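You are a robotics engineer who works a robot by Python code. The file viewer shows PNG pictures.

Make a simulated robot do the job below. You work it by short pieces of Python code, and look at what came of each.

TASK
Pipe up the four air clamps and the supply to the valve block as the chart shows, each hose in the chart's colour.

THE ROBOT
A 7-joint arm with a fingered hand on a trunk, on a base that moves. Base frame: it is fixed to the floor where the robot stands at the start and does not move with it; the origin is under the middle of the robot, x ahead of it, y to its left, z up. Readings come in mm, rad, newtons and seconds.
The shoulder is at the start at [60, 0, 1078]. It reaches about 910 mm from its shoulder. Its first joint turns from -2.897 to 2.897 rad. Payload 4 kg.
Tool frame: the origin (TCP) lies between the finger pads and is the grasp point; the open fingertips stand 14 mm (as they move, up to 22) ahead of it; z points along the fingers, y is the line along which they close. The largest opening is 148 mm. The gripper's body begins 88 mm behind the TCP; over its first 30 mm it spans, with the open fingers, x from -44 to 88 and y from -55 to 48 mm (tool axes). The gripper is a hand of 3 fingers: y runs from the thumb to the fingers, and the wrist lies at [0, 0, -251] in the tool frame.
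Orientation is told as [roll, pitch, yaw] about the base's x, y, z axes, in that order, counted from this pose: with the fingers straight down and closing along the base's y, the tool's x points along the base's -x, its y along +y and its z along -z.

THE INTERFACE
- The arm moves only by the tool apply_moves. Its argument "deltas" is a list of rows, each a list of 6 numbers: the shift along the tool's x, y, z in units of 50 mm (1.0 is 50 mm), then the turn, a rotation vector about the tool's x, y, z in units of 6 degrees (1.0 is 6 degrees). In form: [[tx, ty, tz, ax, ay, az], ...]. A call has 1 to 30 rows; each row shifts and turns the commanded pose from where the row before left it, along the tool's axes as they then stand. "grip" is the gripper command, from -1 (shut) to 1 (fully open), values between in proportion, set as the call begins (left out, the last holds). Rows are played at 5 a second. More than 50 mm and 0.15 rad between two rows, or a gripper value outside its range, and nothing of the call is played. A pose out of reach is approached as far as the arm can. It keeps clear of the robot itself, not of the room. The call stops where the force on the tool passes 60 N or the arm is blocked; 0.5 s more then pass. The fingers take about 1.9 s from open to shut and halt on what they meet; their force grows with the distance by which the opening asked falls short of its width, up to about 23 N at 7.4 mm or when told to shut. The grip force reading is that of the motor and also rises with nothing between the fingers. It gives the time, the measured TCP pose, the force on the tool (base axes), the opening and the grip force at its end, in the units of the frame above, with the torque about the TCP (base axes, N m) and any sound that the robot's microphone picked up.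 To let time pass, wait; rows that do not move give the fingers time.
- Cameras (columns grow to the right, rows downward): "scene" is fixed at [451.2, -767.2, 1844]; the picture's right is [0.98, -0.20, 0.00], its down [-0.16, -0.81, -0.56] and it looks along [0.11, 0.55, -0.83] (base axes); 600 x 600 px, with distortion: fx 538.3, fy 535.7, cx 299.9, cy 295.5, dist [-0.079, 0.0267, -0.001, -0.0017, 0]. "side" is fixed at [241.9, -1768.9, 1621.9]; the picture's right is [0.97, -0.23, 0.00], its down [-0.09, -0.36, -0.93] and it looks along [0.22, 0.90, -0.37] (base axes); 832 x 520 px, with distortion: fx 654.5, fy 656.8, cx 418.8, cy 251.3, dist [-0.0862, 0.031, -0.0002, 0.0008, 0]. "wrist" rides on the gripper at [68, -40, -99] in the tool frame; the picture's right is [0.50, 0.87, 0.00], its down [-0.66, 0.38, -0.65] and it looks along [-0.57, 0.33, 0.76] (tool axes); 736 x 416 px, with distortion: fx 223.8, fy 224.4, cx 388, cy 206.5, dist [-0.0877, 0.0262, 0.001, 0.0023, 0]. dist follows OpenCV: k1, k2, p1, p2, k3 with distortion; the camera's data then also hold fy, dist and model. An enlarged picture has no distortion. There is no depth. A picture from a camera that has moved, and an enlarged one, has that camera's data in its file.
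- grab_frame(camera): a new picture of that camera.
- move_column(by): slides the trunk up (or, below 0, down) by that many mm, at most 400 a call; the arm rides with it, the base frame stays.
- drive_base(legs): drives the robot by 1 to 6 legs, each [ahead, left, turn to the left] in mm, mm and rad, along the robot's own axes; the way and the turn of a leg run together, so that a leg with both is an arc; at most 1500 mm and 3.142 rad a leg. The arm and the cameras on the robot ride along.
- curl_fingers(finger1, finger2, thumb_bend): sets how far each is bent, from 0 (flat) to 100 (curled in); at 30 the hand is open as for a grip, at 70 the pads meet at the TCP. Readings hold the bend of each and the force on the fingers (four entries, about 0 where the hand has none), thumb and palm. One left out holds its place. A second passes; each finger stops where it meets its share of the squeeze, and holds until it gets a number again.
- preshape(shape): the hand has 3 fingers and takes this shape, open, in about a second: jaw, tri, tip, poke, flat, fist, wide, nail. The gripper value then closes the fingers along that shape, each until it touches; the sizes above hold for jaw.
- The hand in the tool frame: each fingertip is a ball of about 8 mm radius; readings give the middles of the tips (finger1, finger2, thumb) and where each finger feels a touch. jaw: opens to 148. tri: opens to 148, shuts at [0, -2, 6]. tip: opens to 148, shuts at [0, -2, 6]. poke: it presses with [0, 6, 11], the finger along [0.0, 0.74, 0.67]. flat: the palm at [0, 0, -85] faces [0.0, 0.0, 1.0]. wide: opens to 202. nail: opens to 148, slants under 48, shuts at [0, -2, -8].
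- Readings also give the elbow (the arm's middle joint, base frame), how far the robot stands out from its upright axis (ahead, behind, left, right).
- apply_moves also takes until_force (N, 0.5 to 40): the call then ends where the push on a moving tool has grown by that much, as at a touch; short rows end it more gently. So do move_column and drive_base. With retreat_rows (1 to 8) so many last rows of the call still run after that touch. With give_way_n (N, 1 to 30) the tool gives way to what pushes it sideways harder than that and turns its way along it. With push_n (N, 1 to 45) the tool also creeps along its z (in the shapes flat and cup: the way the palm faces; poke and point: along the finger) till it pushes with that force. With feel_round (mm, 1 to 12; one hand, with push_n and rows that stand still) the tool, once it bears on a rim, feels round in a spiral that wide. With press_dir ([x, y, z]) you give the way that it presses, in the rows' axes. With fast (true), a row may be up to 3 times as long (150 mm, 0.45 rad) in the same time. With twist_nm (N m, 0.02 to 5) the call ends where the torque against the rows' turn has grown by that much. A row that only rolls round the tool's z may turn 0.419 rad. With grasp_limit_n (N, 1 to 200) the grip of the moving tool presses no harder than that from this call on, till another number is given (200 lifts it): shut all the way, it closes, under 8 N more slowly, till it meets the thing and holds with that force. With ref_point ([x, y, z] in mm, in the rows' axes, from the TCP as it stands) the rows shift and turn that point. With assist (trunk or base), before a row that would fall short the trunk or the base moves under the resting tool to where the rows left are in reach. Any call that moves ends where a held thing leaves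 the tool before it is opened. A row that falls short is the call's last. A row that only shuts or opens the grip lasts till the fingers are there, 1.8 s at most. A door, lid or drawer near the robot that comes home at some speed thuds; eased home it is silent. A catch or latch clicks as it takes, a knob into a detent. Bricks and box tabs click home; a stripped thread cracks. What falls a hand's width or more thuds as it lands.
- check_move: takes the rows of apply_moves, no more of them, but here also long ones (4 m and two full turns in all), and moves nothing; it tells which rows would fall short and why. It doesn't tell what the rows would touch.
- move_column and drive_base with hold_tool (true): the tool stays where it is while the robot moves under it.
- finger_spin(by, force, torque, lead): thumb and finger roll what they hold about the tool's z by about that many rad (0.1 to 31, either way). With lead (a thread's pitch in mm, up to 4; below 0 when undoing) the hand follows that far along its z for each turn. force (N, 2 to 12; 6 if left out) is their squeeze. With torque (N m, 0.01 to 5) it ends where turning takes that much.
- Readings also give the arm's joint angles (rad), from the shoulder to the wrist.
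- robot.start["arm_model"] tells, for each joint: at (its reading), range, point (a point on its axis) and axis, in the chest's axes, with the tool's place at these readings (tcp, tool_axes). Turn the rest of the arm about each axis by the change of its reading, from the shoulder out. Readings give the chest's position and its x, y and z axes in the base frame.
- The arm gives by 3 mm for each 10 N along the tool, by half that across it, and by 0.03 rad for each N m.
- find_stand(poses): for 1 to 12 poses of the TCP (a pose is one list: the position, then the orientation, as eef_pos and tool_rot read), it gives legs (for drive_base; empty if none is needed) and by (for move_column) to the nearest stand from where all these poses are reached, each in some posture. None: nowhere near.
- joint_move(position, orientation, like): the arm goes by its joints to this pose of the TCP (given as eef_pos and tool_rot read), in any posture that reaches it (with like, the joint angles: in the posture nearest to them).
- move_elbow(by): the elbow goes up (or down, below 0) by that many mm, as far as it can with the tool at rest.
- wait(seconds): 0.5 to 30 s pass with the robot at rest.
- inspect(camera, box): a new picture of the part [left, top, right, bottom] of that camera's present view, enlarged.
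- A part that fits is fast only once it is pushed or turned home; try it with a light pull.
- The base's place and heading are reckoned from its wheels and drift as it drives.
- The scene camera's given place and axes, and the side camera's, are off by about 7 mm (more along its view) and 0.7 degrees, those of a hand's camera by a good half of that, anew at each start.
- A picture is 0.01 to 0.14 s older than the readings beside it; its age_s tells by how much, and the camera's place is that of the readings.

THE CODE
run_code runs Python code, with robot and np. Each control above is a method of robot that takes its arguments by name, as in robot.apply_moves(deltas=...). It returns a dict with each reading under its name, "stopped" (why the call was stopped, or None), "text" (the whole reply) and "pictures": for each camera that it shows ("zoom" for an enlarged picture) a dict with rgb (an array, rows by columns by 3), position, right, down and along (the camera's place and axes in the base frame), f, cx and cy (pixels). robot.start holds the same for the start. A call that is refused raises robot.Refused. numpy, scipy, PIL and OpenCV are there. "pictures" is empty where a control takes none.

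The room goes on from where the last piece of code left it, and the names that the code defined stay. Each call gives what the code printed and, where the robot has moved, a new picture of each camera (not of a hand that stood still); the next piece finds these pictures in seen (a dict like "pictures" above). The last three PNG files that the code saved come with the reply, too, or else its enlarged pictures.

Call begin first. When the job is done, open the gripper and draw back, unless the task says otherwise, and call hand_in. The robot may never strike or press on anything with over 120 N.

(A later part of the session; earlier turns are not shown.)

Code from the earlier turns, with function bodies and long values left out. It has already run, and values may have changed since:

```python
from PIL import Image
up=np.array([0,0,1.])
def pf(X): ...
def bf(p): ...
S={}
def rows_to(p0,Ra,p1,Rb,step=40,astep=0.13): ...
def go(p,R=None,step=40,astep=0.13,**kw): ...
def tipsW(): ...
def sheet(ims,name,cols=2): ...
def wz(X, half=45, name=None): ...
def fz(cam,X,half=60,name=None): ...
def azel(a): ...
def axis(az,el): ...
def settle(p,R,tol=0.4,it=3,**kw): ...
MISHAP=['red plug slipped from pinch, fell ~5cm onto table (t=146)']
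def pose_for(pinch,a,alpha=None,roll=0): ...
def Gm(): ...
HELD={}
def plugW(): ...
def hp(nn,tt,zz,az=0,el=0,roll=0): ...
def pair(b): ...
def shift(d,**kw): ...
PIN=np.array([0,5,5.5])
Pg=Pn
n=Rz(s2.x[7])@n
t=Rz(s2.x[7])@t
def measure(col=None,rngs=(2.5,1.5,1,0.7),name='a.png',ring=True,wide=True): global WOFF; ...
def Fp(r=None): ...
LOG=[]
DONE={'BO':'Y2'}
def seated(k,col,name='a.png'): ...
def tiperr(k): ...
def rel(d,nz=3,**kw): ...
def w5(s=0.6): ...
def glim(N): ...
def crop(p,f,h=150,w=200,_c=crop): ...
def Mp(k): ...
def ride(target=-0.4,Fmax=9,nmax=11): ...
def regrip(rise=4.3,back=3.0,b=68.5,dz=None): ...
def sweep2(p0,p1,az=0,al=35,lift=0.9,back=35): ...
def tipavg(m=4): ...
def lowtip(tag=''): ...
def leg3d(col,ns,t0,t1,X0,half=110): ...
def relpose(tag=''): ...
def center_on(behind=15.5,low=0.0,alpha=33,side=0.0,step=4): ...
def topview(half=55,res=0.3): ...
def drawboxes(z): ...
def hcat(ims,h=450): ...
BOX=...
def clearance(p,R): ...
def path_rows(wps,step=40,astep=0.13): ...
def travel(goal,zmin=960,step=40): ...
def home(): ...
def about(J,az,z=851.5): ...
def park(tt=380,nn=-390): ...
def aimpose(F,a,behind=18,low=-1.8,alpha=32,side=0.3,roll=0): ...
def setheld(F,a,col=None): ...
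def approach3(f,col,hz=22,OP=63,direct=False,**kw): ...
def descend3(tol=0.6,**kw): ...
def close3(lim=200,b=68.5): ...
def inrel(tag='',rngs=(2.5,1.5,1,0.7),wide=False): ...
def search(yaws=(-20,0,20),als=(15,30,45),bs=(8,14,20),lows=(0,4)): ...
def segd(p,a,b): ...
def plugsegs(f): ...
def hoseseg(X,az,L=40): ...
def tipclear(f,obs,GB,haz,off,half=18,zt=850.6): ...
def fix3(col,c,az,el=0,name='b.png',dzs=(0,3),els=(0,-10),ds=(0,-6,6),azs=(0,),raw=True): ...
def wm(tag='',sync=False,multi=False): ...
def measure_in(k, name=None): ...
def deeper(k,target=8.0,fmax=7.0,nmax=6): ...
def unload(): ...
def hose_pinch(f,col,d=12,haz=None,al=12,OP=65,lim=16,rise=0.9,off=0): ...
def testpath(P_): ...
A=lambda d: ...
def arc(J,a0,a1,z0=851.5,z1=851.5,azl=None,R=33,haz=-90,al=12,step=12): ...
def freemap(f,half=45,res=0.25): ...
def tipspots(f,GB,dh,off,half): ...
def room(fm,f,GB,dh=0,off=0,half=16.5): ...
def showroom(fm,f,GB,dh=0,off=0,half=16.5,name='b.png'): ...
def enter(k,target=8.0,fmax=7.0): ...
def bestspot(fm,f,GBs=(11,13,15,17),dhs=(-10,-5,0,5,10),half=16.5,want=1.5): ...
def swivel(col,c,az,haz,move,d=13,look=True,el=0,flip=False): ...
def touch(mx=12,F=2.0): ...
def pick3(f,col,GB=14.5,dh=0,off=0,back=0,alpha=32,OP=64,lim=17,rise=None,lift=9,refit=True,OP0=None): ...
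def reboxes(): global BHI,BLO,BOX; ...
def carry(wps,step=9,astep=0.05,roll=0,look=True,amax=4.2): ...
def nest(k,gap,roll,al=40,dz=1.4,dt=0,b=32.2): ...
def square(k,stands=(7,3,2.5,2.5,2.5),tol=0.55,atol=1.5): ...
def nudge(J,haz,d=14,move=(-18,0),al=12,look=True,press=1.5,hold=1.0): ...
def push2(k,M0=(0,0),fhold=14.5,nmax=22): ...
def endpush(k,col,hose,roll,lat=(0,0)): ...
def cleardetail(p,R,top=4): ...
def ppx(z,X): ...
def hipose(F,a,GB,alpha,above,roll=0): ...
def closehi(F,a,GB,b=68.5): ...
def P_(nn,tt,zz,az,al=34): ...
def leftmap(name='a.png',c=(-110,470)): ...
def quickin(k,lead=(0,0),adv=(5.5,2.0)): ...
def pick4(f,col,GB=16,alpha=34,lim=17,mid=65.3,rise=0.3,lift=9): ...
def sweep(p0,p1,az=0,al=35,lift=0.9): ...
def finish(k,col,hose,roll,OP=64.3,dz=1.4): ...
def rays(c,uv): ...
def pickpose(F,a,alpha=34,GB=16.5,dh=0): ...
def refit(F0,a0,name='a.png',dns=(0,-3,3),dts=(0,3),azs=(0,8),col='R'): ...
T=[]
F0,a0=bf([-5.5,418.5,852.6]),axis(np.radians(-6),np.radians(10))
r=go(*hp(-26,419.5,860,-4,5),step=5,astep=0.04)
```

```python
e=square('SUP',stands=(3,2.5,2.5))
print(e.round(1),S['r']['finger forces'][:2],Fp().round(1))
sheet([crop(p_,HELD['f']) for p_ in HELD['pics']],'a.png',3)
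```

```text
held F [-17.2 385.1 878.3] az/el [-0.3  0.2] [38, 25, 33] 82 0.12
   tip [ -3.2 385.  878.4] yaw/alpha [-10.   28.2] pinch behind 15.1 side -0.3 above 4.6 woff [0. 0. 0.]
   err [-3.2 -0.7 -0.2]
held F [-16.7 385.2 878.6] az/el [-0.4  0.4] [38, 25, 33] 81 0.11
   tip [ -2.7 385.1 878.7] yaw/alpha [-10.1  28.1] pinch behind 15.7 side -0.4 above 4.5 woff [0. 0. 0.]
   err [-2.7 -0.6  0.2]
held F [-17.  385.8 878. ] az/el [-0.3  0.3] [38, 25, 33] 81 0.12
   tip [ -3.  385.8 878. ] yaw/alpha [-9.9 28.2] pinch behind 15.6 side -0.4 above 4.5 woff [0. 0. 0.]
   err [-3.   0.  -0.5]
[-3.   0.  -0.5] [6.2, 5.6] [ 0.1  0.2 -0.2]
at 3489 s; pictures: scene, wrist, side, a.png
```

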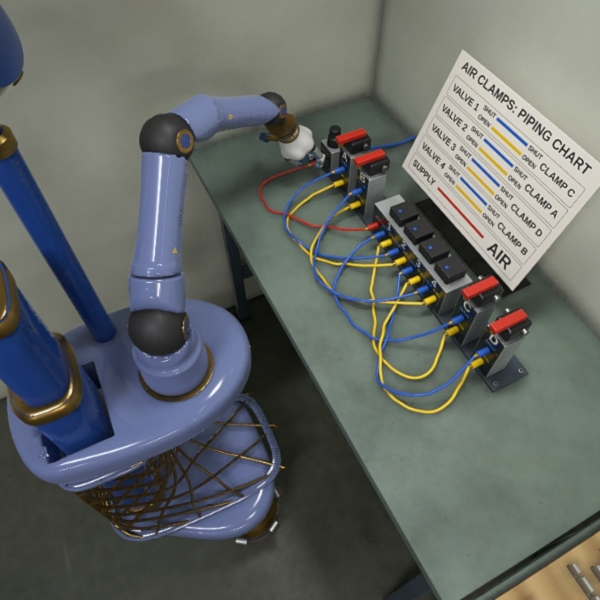

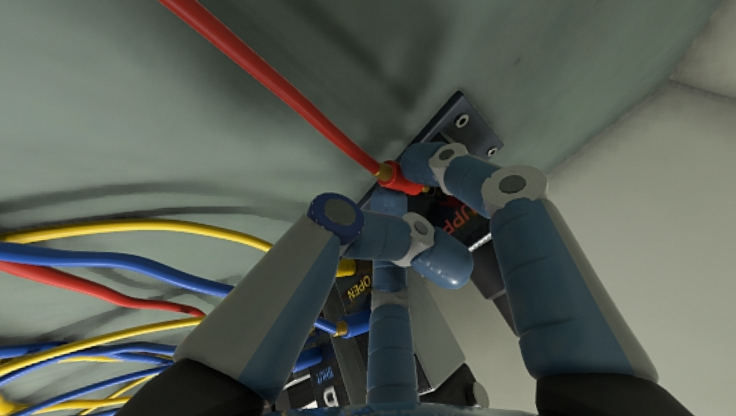

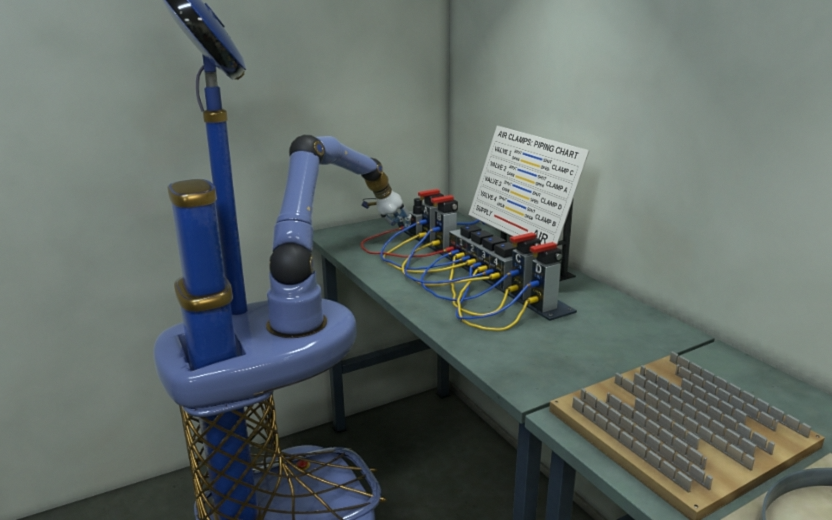

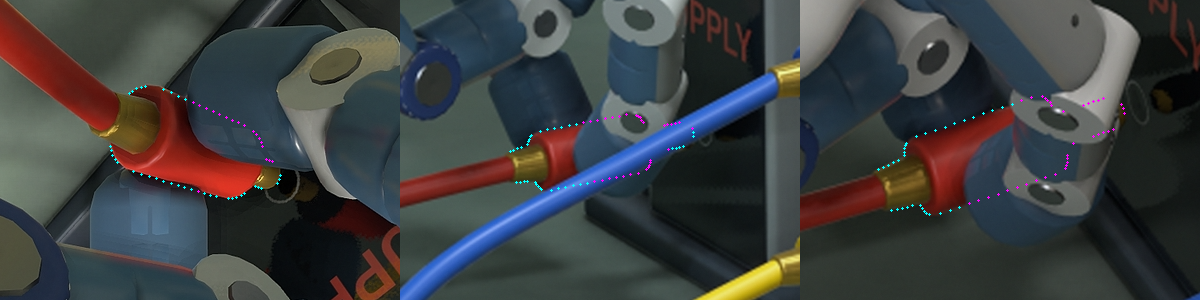

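```python
k='SUP'
for i in range(5):
    e=tiperr(k)
    if e[0]>3.0: break
    lat=-np.clip(e[1:],-0.8,0.8)*0.8
    stp=2.0 if np.hypot(e[1],e[2])<0.9 else 0.2
    r=rel(n*stp+lat[0]*t+(lat[1]+0.1)*up,step=1.5,nz=3)
    F_=Fp();f=measure(wide=False,name=None);print('   err',tiperr(k).round(1),'F',F_.round(1),'ff',r['finger forces'][:2],r['stopped'])
    if F_[0]<-2.5 or min(r['finger forces'][:2])<3: break
sheet([crop(p_,HELD['f']) for p_ in HELD['pics']],'a.png',3)
```

```text
held F [-15.9 385.6 879.4] az/el [-0.4  0.5] [37, 26, 33] 80 0.11
   tip [ -1.9 385.5 879.5] yaw/alpha [-10.  28.] pinch behind 15.6 side -1.4 above 3.4 woff [0. 0. 0.]
   err [-1.9 -0.2  0.9] F [-0.2  0.4 -0.2] ff [6.1, 5.8] None
held F [-15.8 385.8 879. ] az/el [-0.4  0.5] [37, 26, 33] 79 0.11
   tip [ -1.8 385.7 879.1] yaw/alpha [-10.   27.9] pinch behind 15.6 side -1.4 above 3.3 woff [0. 0. 0.]
   err [-1.8  0.   0.6] F [-0.2  0.3 -0.2] ff [6.0, 5.7] None
held F [-14.3 385.6 878.3] az/el [-0.4  0.4] [37, 22, 33] 75 0.13
   tip [ -0.3 385.5 878.5] yaw/alpha [-10.  28.] pinch behind 15.5 side -0.8 above 3.5 woff [0. 0. 0.]
   err [-0.3 -0.2 -0.1] F [-0.   0.1  0.1] ff [6.1, 5.7] None
held F [-11.6 386.2 878.8] az/el [-0.4 -0.2] [37, 23, 34] 77 0.16
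   tip [  2.4 386.1 878.8] yaw/alpha [-10.   28.6] pinch behind 15.8 side -0.8 above 4.4 woff [0. 0. 0.]
   err [2.4 0.4 0.2] F [ 0.2  0.2 -0.3] ff [6.1, 5.6] None
held F [-10.3 385.8 878.4] az/el [-2.1  0.5] [33, 22, 33] 72 0.15
   tip [  3.7 385.3 878.5] yaw/alpha [-11.7  27.9] pinch behind 16.4 side -0.7 above 4.8 woff [0. 0. 0.]
   err [ 3.7 -0.4 -0. ] F [-1.5  0.3 -0.3] ff [5.6, 5.8] None
at 3494 s; pictures: scene, wrist, side, a.png
```

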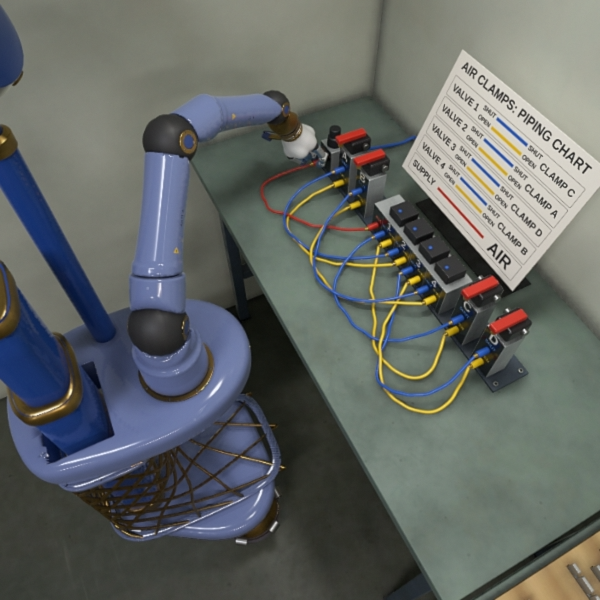

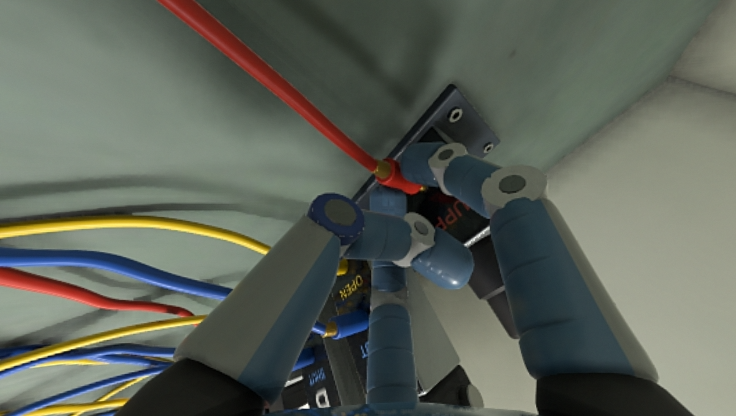

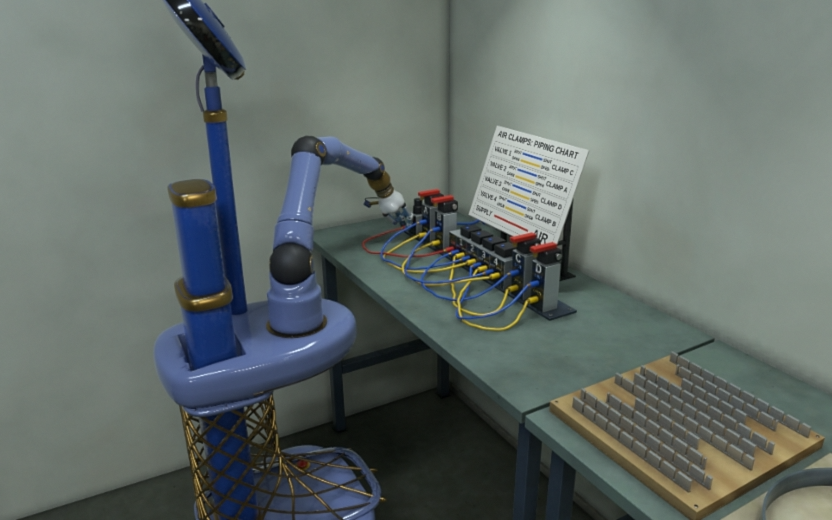

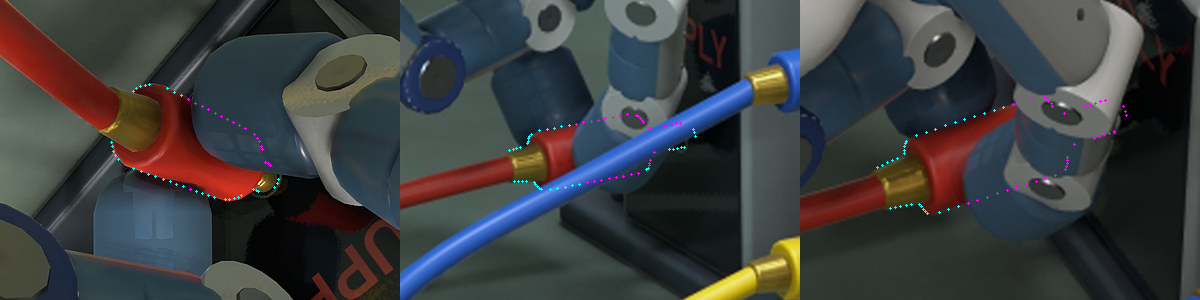

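```python
dep=deeper('SUP',8.0,7.0,nmax=8)
sheet([crop(p_,HELD['f']) for p_ in HELD['pics']],'a.png',3)
```

```text
depth 3.7 az -1.7 el 0.7 inl 69 F [-1.5  0.3 -0.3] ff [5.6, 5.8] tips [[-27.0, 12.0, 5.0], [-26.0, -12.0, 4.0]]
   depth 4.1 az -0.6 el -0.6 inl 67 F [-2.2  0.2 -0.3] ff [5.9, 6.0] tips [[-26.0, 10.0, 5.0], [-24.0, -13.0, 5.0]]
   depth 4.5 az 0.6 el 0.3 inl 70 F [-3.1  0.8 -0.5] ff [5.9, 5.8] tips [[-25.0, 9.0, 5.0], [-24.0, -15.0, 5.0]]
   depth 4.7 az -0.5 el 0.8 inl 73 F [-3.3  0.5 -0.2] ff [5.9, 5.9] tips [[-23.0, 11.0, 5.0], [-23.0, -13.0, 5.0]]
   depth 5.3 az 1.1 el -0.5 inl 65 F [-4.4 -0.  -0.1] ff [6.1, 6.0] tips [[-23.0, 10.0, 6.0], [-22.0, -13.0, 6.0]]
   depth 7.1 az -0.6 el 1.3 inl 64 F [-2.5 -0.2 -0.2] ff [5.5, 5.8] tips [[-20.0, 9.0, 7.0], [-20.0, -12.0, 7.0]]
   depth 7.7 az -1.2 el 3.7 inl 65 F [-3.  -0.6  0.5] ff [5.3, 6.3] tips [[-19.0, 10.0, 7.0], [-19.0, -12.0, 7.0]]
   depth 7.7 az -1.0 el 3.5 inl 90 F [-0.7 -0.3  2.4] ff [0.6, 0.0] tips [[-16.0, 10.0, 7.0], [-12.0, -12.0, 7.0]]
at 3501 s; pictures: scene, wrist, side, a.png
```

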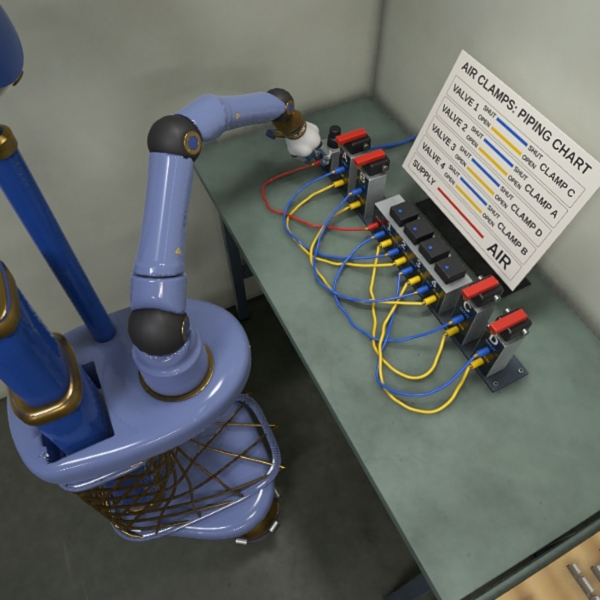

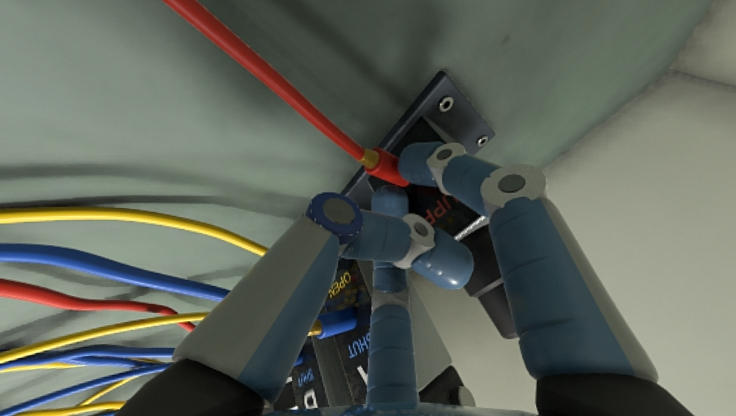

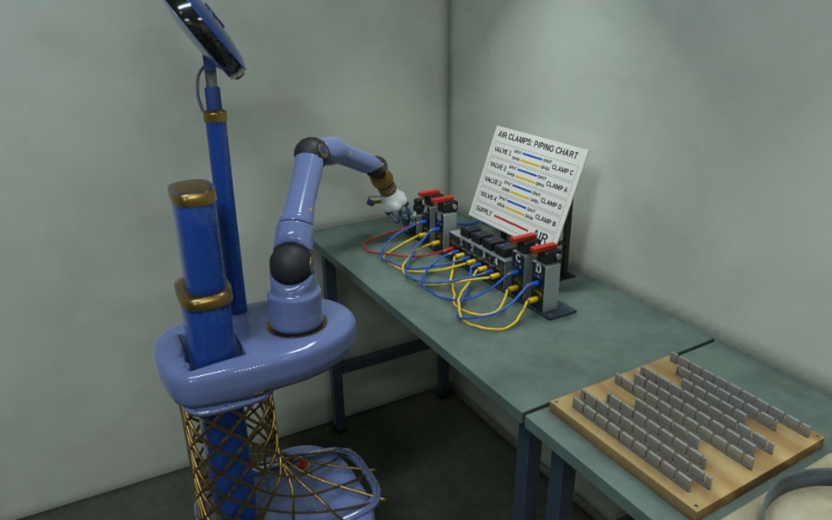

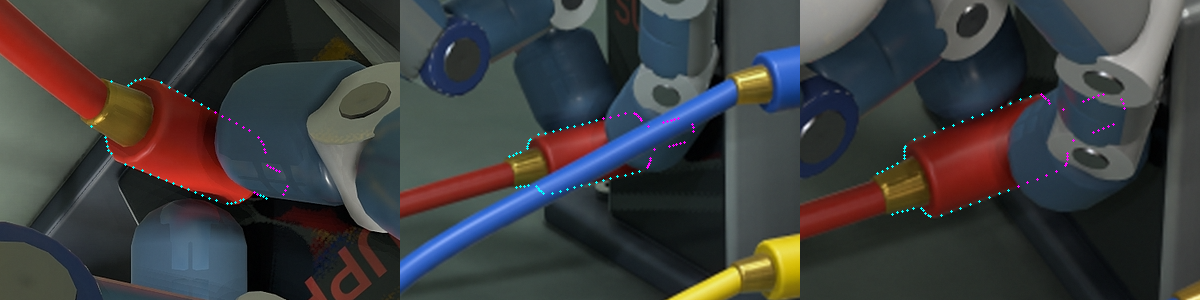

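```python
S['holding']=False
pair(64.3);setheld(Pg[k]-6.2*n,axis(0,np.radians(3)));dep,az,el=measure_in(k,'a.png')
print('hand az/lean',np.degrees(azel(Gm()[:,1])).round(1))
leftmap('b.png',c=(-100,420))
```

```text
depth 7.8 az -1.9 el 4.6 inl 120 F [-2.   0.2 -0.2] ff [0.0, 4.4] tips [[-17.0, 14.0, 10.0], [-8.0, -21.0, 10.0]]
hand az/lean [ 9.3 28.5]
at 3502 s; pictures: scene, wrist, side, a.png, b.png
```

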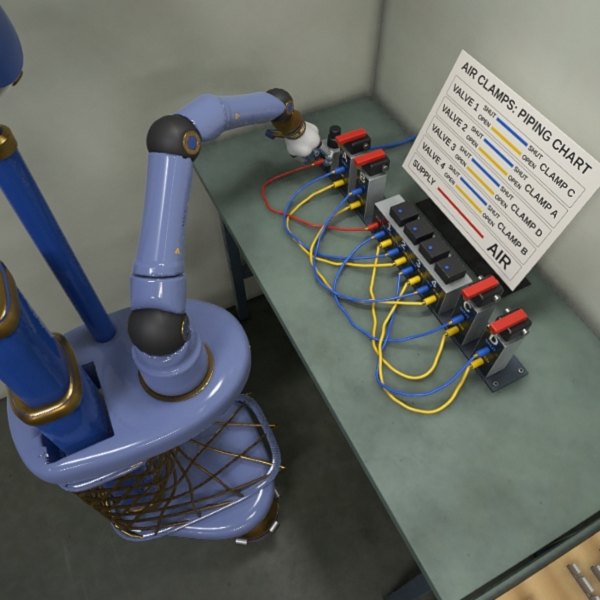

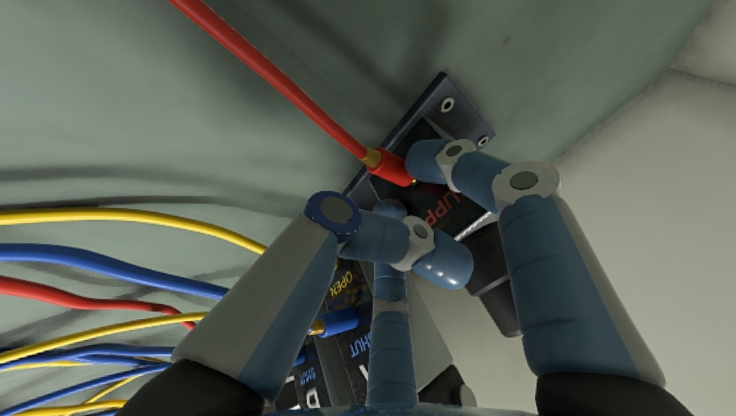

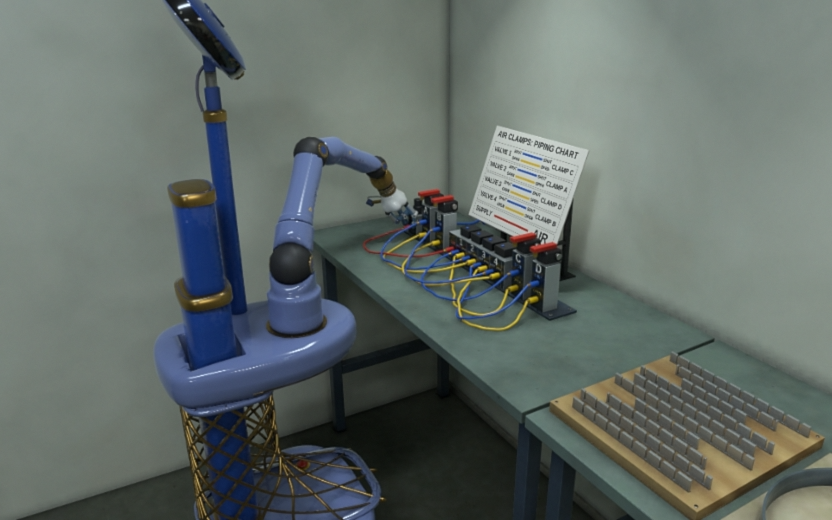

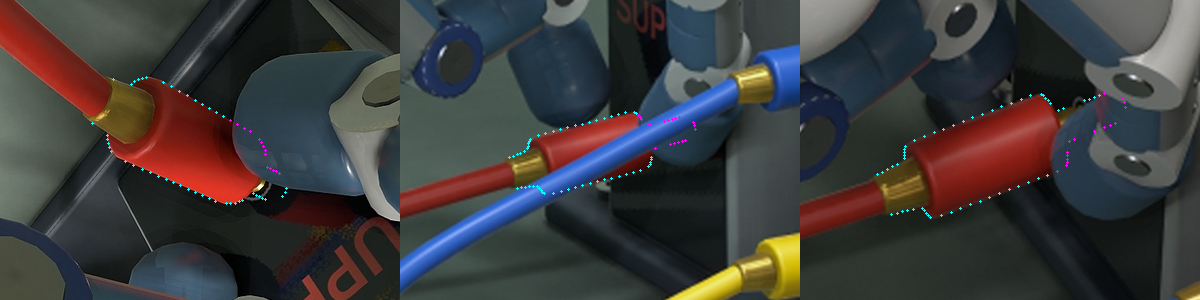

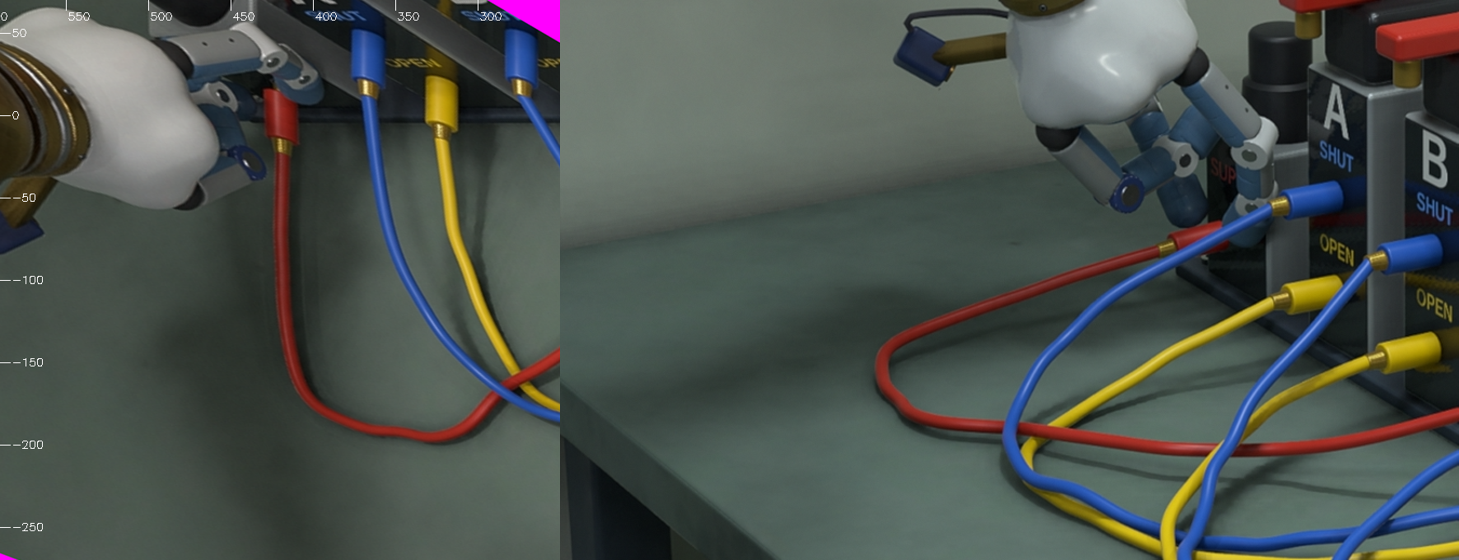

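```python
F,a=plugW();rel(-n*6+t*2.5,step=3,nz=1);setheld(F,a)
print(S['r']['finger forces'][:2],Fp().round(1))
finish('SUP','R','R',0,dz=0.2)
```

```text
[0.0, 0.1] [ 0.4 -0.   0.1]
unloaded [ 0.4 -0.   0.1]
   depth 7.6 az -1.8 el 4.4 inl 104 F [-0.2 -0.1  0. ] ff [0.0, 0.0] tips [[-20.0, 19.0, 11.0], [-13.0, -14.0, 11.0]]
nest tips [[-37.9, 9.3, -2.3], [-38.6, -10.1, -3.0]] F [ 0.7 -0.3  0.6] ff [5.7, 5.5]
   depth 7.8 az -1.9 el 7.3 inl 65 F [ 0.7 -0.3  0.6] ff [5.7, 5.5] tips [[-38.0, 9.0, -2.0], [-39.0, -10.0, -3.0]]
  x 1.8 F [-1.4  0.6  0.2] Merr [ 70. -57.] tips [[-38.0, 7.0, -2.0], [-39.0, -11.0, -2.0]] ff [7.9, 5.5]
  x 3.6 F [-4.5 -0.2  2. ] Merr [33.  1.] tips [[-38.0, 10.0, -0.0], [-38.0, -9.0, -1.0]] ff [7.1, 7.9]
  x 5.4 F [-7.2 -0.7  0.7] Merr [107. -37.] tips [[-38.0, 10.0, -0.0], [-38.0, -9.0, -0.0]] ff [8.5, 9.2]
  x 7.2 F [-9.   0.4  0.2] Merr [ 86. -18.] tips [[-37.0, 6.0, -0.0], [-36.0, -14.0, 0.0]] ff [10.6, 7.4]
  x 9.0 F [-11.4   1.4  -0.6] Merr [ 65. -27.] tips [[-34.0, 8.0, -1.0], [-33.0, -12.0, 0.0]] ff [11.9, 8.5]
  x 10.5 F [-10.3  -0.8   1.7] Merr [ 31. -37.] tips [[-34.0, 10.0, -0.0], [-33.0, -9.0, -1.0]] ff [8.6, 11.1]
  x 12.3 F [-10.3   1.2   0.4] Merr [106.  11.] tips [[-33.0, 6.0, -1.0], [-33.0, -13.0, 1.0]] ff [11.9, 7.0]
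  !! heard snap at 3522.3
  x 14.1 F [-10.3   0.9   0.2] Merr [ 51. -80.] tips [[-31.0, 8.0, 1.0], [-30.0, -11.0, 2.0]] ff [11.7, 7.7]
  x 15.9 F [-12.2  -2.4   1.6] Merr [ 50. -43.] tips [[-28.0, 10.0, 4.0], [-31.0, -9.0, 2.0]] ff [6.7, 12.8]
True
SUP F [  0.8 385.7 878.8] az/el [-3.4  1.9] [56, 46] 88 0.1
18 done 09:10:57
at 3532 s; pictures: scene, wrist, side, a.png, map.png
```

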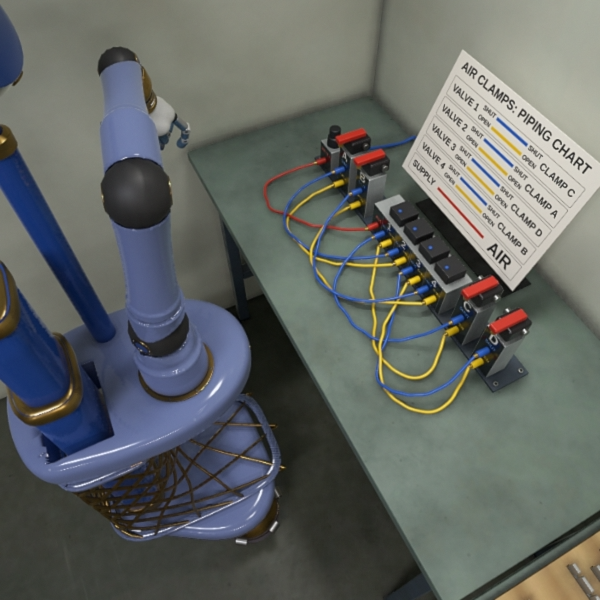

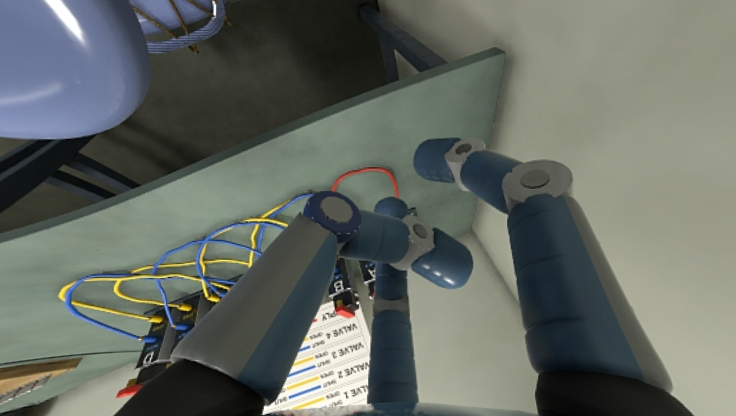

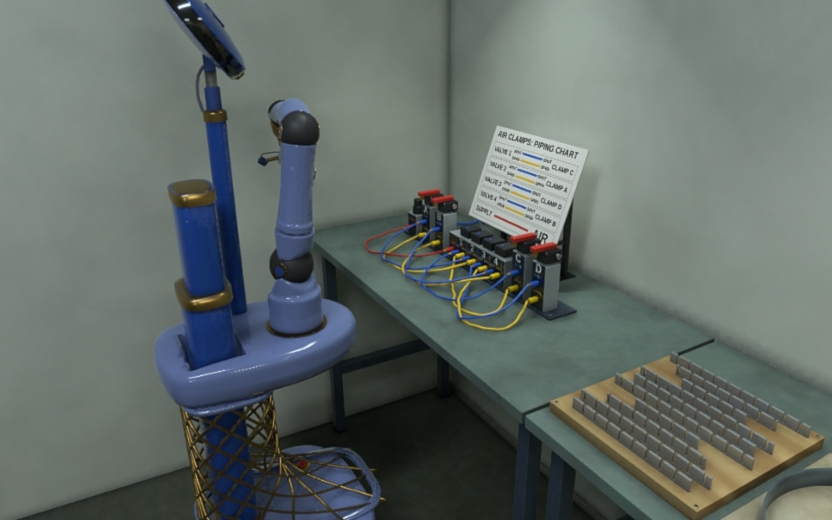

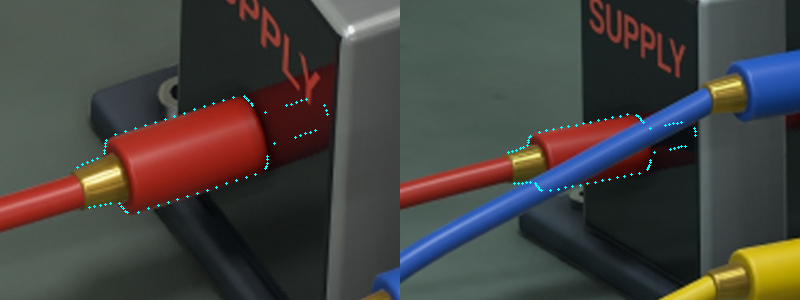

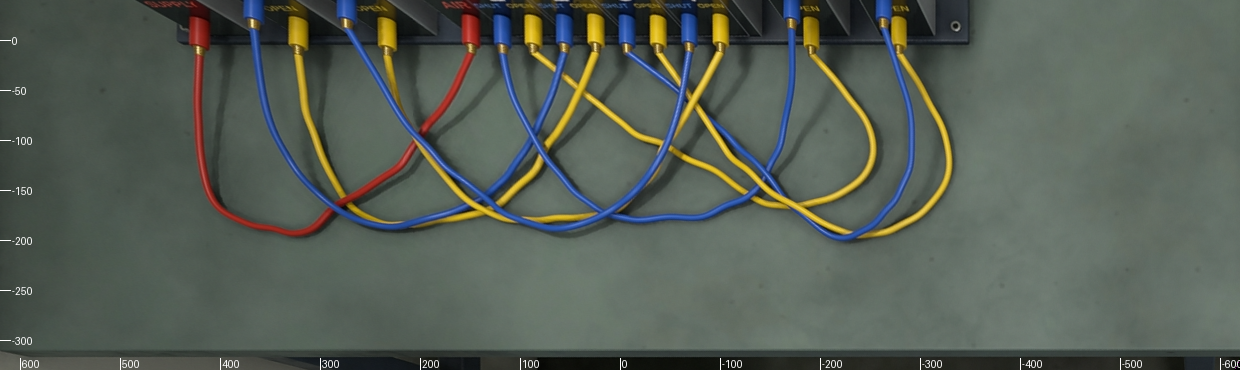

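```python
cols={k_:('R' if k_ in('AIR','SUP') else 'B' if k_[1]=='S' else 'Y') for k_ in DONE}
res={}
for k_ in ['SUP','AS','AO','BS','BO','AIR','1S','1O','2S','2O','3S','3O','4S','4O','CS','CO','DS','DO']:
    res[k_]=seated(k_,cols[k_],name=None)
ims=[]
for kk in (['SUP','AS','AO','BS','BO'],['AIR','1S','1O','2S','2O'],['3S','3O','4S','4O'],['CS','CO','DS','DO']):
    c=np.mean([Pg[q] for q in kk],0)-12*n
    ims.append(fz('scene',c,125)['rgb'])
Image.fromarray(np.vstack([hcat(ims[:2],620),hcat(ims[2:],620)])).save('a.png')
ims=[]
for kk in (['SUP','AS','AO','BS','BO'],['AIR','1S','1O','2S','2O'],['3S','3O','4S','4O'],['CS','CO','DS','DO']):
    c=np.mean([Pg[q] for q in kk],0)-12*n
    ims.append(fz('side',c,75)['rgb'])
Image.fromarray(np.vstack([hcat(ims[:2],480),hcat(ims[2:],480)])).save('b.png')
```

```text
SUP F [  0.8 385.6 878.8] az/el [-3.6  2. ] [57, 46] 84 0.09
AS F [  0.5 290.4 924. ] az/el [-1.6  1.4] [54, 53] 84 0.12
AO F [  0.5 290.2 879.2] az/el [-1.7  1. ] [56, 48] 80 0.16
BS F [  0.6 205.1 924.1] az/el [-0.4  1.2] [53, 51] 92 0.1
BO F [ -0.1 204.7 879.2] az/el [-2.1  2.8] [56, 55] 99 0.13
AIR F [ -0.2 120.  884. ] az/el [-0.8  1.6] [58, 49] 103 0.08
1S F [ -0.5  89.8 884.3] az/el [-0.9  2.8] [55, 47] 96 0.13
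1O F [ -0.7  59.8 884.6] az/el [-1.2  3. ] [57, 51] 82 0.19
2S F [  0.2  29.9 884.4] az/el [-1.2  1.5] [54, 52] 88 0.1
2O F [  0.2  -0.4 884.7] az/el [-1.4  2.6] [60, 54] 87 0.19
3S F [ -0.4 -30.3 884.6] az/el [-1.4  3.1] [53, 49] 96 0.13
3O F [ -0.8 -60.1 884.4] az/el [-1.8  2.9] [58, 55] 87 0.16
4S F [  0.7 -90.  884.2] az/el [-1.  1.] [52, 54] 93 0.14
4O F [   0.5 -120.3  884.4] az/el [-2.1  3.3] [61, 55] 77 0.21
CS F [   0.6 -204.9  924.2] az/el [-1.4  1.6] [54, 51] 93 0.1
CO F [   0.6 -205.1  879.3] az/el [-1.2  2.8] [55, 50] 84 0.16
DS F [   0.7 -289.7  924.3] az/el [-0.9  0.8] [54, 50] 90 0.09
DO F [   0.6 -290.4  879.7] az/el [-1.7  1.7] [47, 50] 67 0.18
at 3532 s; pictures: a.png, b.png
```

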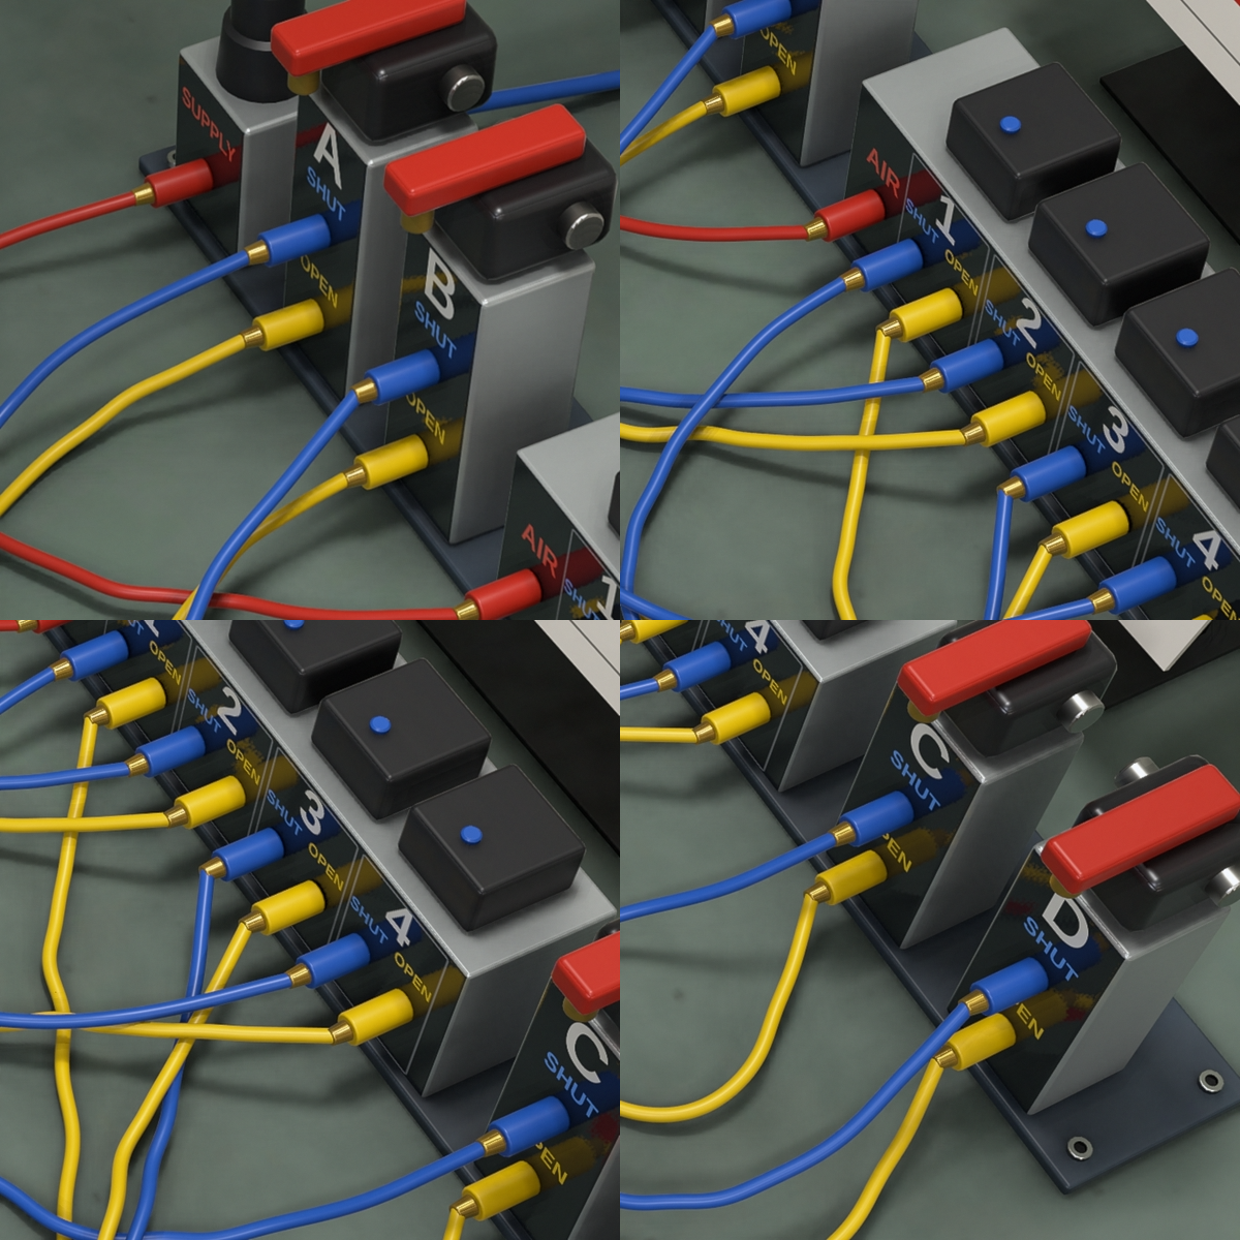

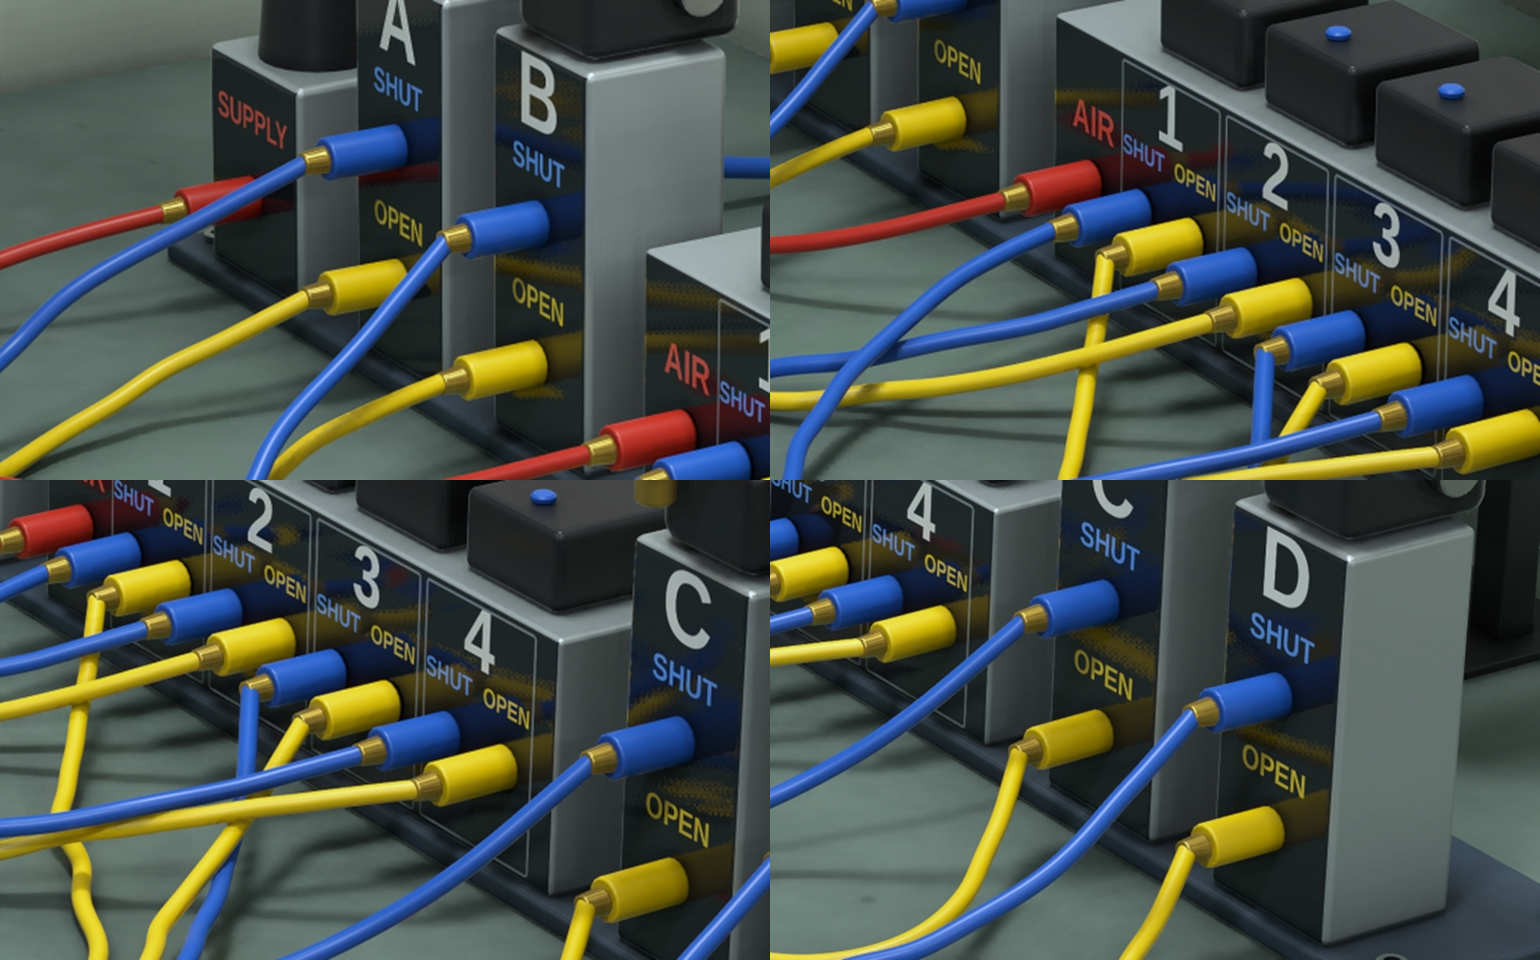

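```python
print(PIN, len(BOX))
print([ (x if not isinstance(x,dict) else '...') for x in LOG][-25:])
print(MISHAP)
for k_ in ['3O','3S','1O','1S','AIR','BO','2S','2O']:
    q=pf(Pg[k_]);p,R=pose_for(bf([-33,q[1],q[2]+0.8]),n,40,0)
    print(k_,np.round(clearance(p,R),0),robot.check_move(deltas=rows_to(S['p'],S['R'],p,R,150,0.4))['text'][:40].split('\n')[0])
```

```text
[0.  5.  5.5] 36
[(461.5, ['heard: snap']), (1002.3, 'snap'), (1202.4, 'snap'), (1632.9, 'snap'), (1805.0, 'snap'), (1874.2, 'snap'), (2069.9, 'snap'), (2205.5, 'snap'), (2266.7, 'snap'), (2405.9, 'snap'), (2462.1, 'snap'), (2559.6, 'snap'), (2716.1, 'snap'), (2869.3, 'snap'), (2932.7, 'snap'), (3137.2, 'snap'), (3273.5, 'snap'), (3522.3, 'snap')]
['red plug slipped from pinch, fell ~5cm onto table (t=146)', 'yellow plug slipped from trial pinches several times, 1-3 cm onto table (t=200-320)', 'red plug slipped from the pinch at the AIR port and fell 3.5 cm onto the table (t=583)', 'red plug slipped again at the AIR port, fell 3.5 cm (t=680)', 'red hose sprang when released bent; its left plug swung to the front edge (did not fall)', 'blue plug slipped while being turned, fell 2 cm (t=1064)', 'blue plug slipped again while being turned, fell 2 cm (t=1109)', 'Y3.L slipped from pinch, fell ~3 cm onto table (t=1444)', 'hand camera struck overhanging arm of clamp D while descending, force stop 103 N; clamp unchanged (t=1456)', 'Y3.L slipped ~1 cm (t=1535)', 'B3.L slipped, fell ~4 cm onto table (t=1975)', 'blue plug (valve 1 hose) slipped from the pinch in front of C SHUT and fell ~7 cm onto the table', 'same blue plug slipped a second time at the mouth of C SHUT and fell ~7 cm onto the table', 'yellow plug (valve 2 hose) slipped from the pinch at the mouth of A OPEN and fell ~3 cm onto the table', 'red plug slipped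 from the pinch at the mouth of SUPPLY and fell ~3 cm onto the table', 'red plug slipped ~0.5 cm twice during regrip at base plate']
3O [61.  0.] every row is in reach
3S [61.  0.] every row is in reach
1O [61.  0.] every row is in reach
1S [61.  0.] every row is in reach
AIR [61.  0.] every row is in reach
BO [35.  3.] every row is in reach
2S [61.  0.] every row is in reach
2O [61.  0.] every row is in reach
at 3532 s; pictures: scene, wrist, side
```

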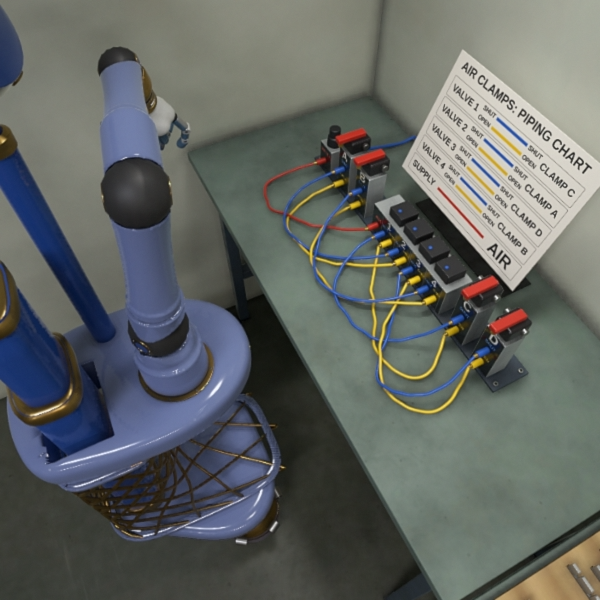

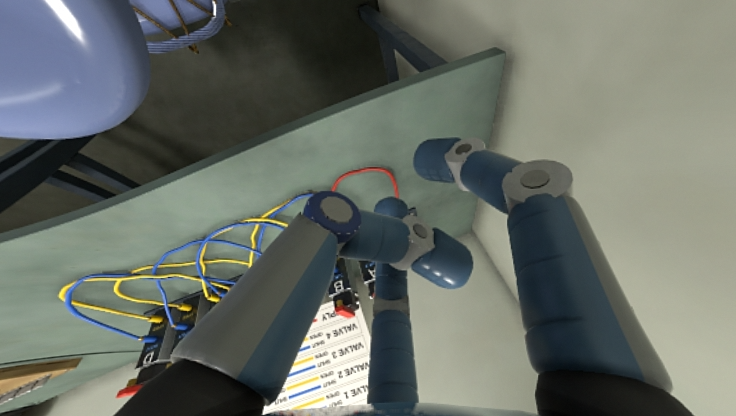

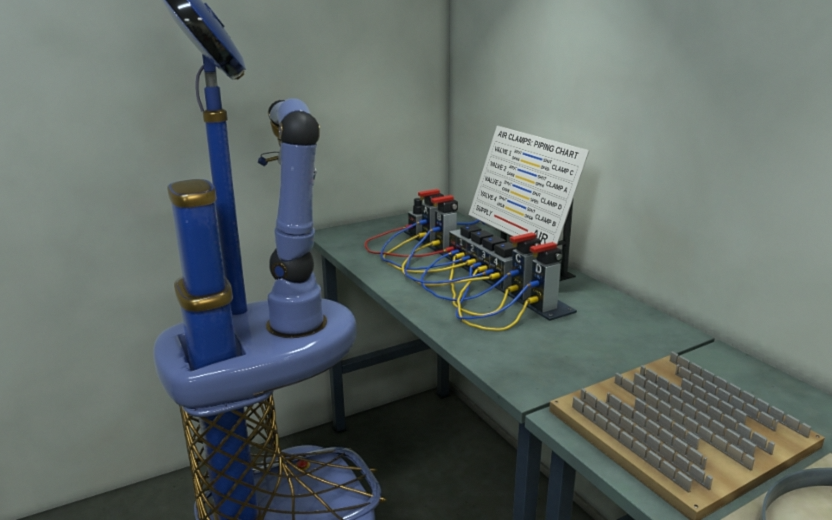

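```python
def renest(k,col,Fn,dz=0.6,OP=65.5):
    h=DONE.pop(k);reboxes();DONE[k]=h
    glim(200);pair(OP);q=pf(Pg[k]);X=bf([Fn-32.4,q[1],q[2]+dz]);p,R=pose_for(X,n,40,0)
    goal=(p+up*32-n*4,R)
    if np.linalg.norm(goal[0]-S['p'])<140 and S['p'][2]>goal[0][2]-3: go(*goal,step=15)
    else: travel(goal,zmin=1000)
    settle(p+up*16-n*2,R,tol=0.6,it=2)
    r=go(p-n*1,R,step=2,until_force=3.0);w5();print('down',(r['stopped'] or '')[:30],(pf(tipsW()[:2])-q).round(1).tolist(),Fp().round(1),S['r']['finger forces'][:2])
    if r['stopped']: raise RuntimeError('touched')
    T=nest(k,-Fn+0.2,0,dz=dz)
    setheld(Pg[k]+Fn*n,n,col);return T
def look2(k,name='a.png'):
    Image.fromarray(hcat([wz(Pg[k]-28*n,50)['rgb'],fz('scene',Pg[k]-28*n,70)['rgb'],fz('side',Pg[k]-28*n,50)['rgb']],380)).save(name)
T=renest('3O','Y',-0.8);look2('3O')
```

```text
down  [[-31.6, 15.7, 3.0], [-32.9, -15.3, 2.0]] [-0.5  0.1 -0.2] [0.0, 0.0]
nest tips [[-31.9, 10.6, -0.7], [-31.3, -8.6, -0.1]] F [-0.2  0.1  2.6] ff [5.9, 4.7]
at 3546 s; pictures: scene, wrist, side, a.png
```

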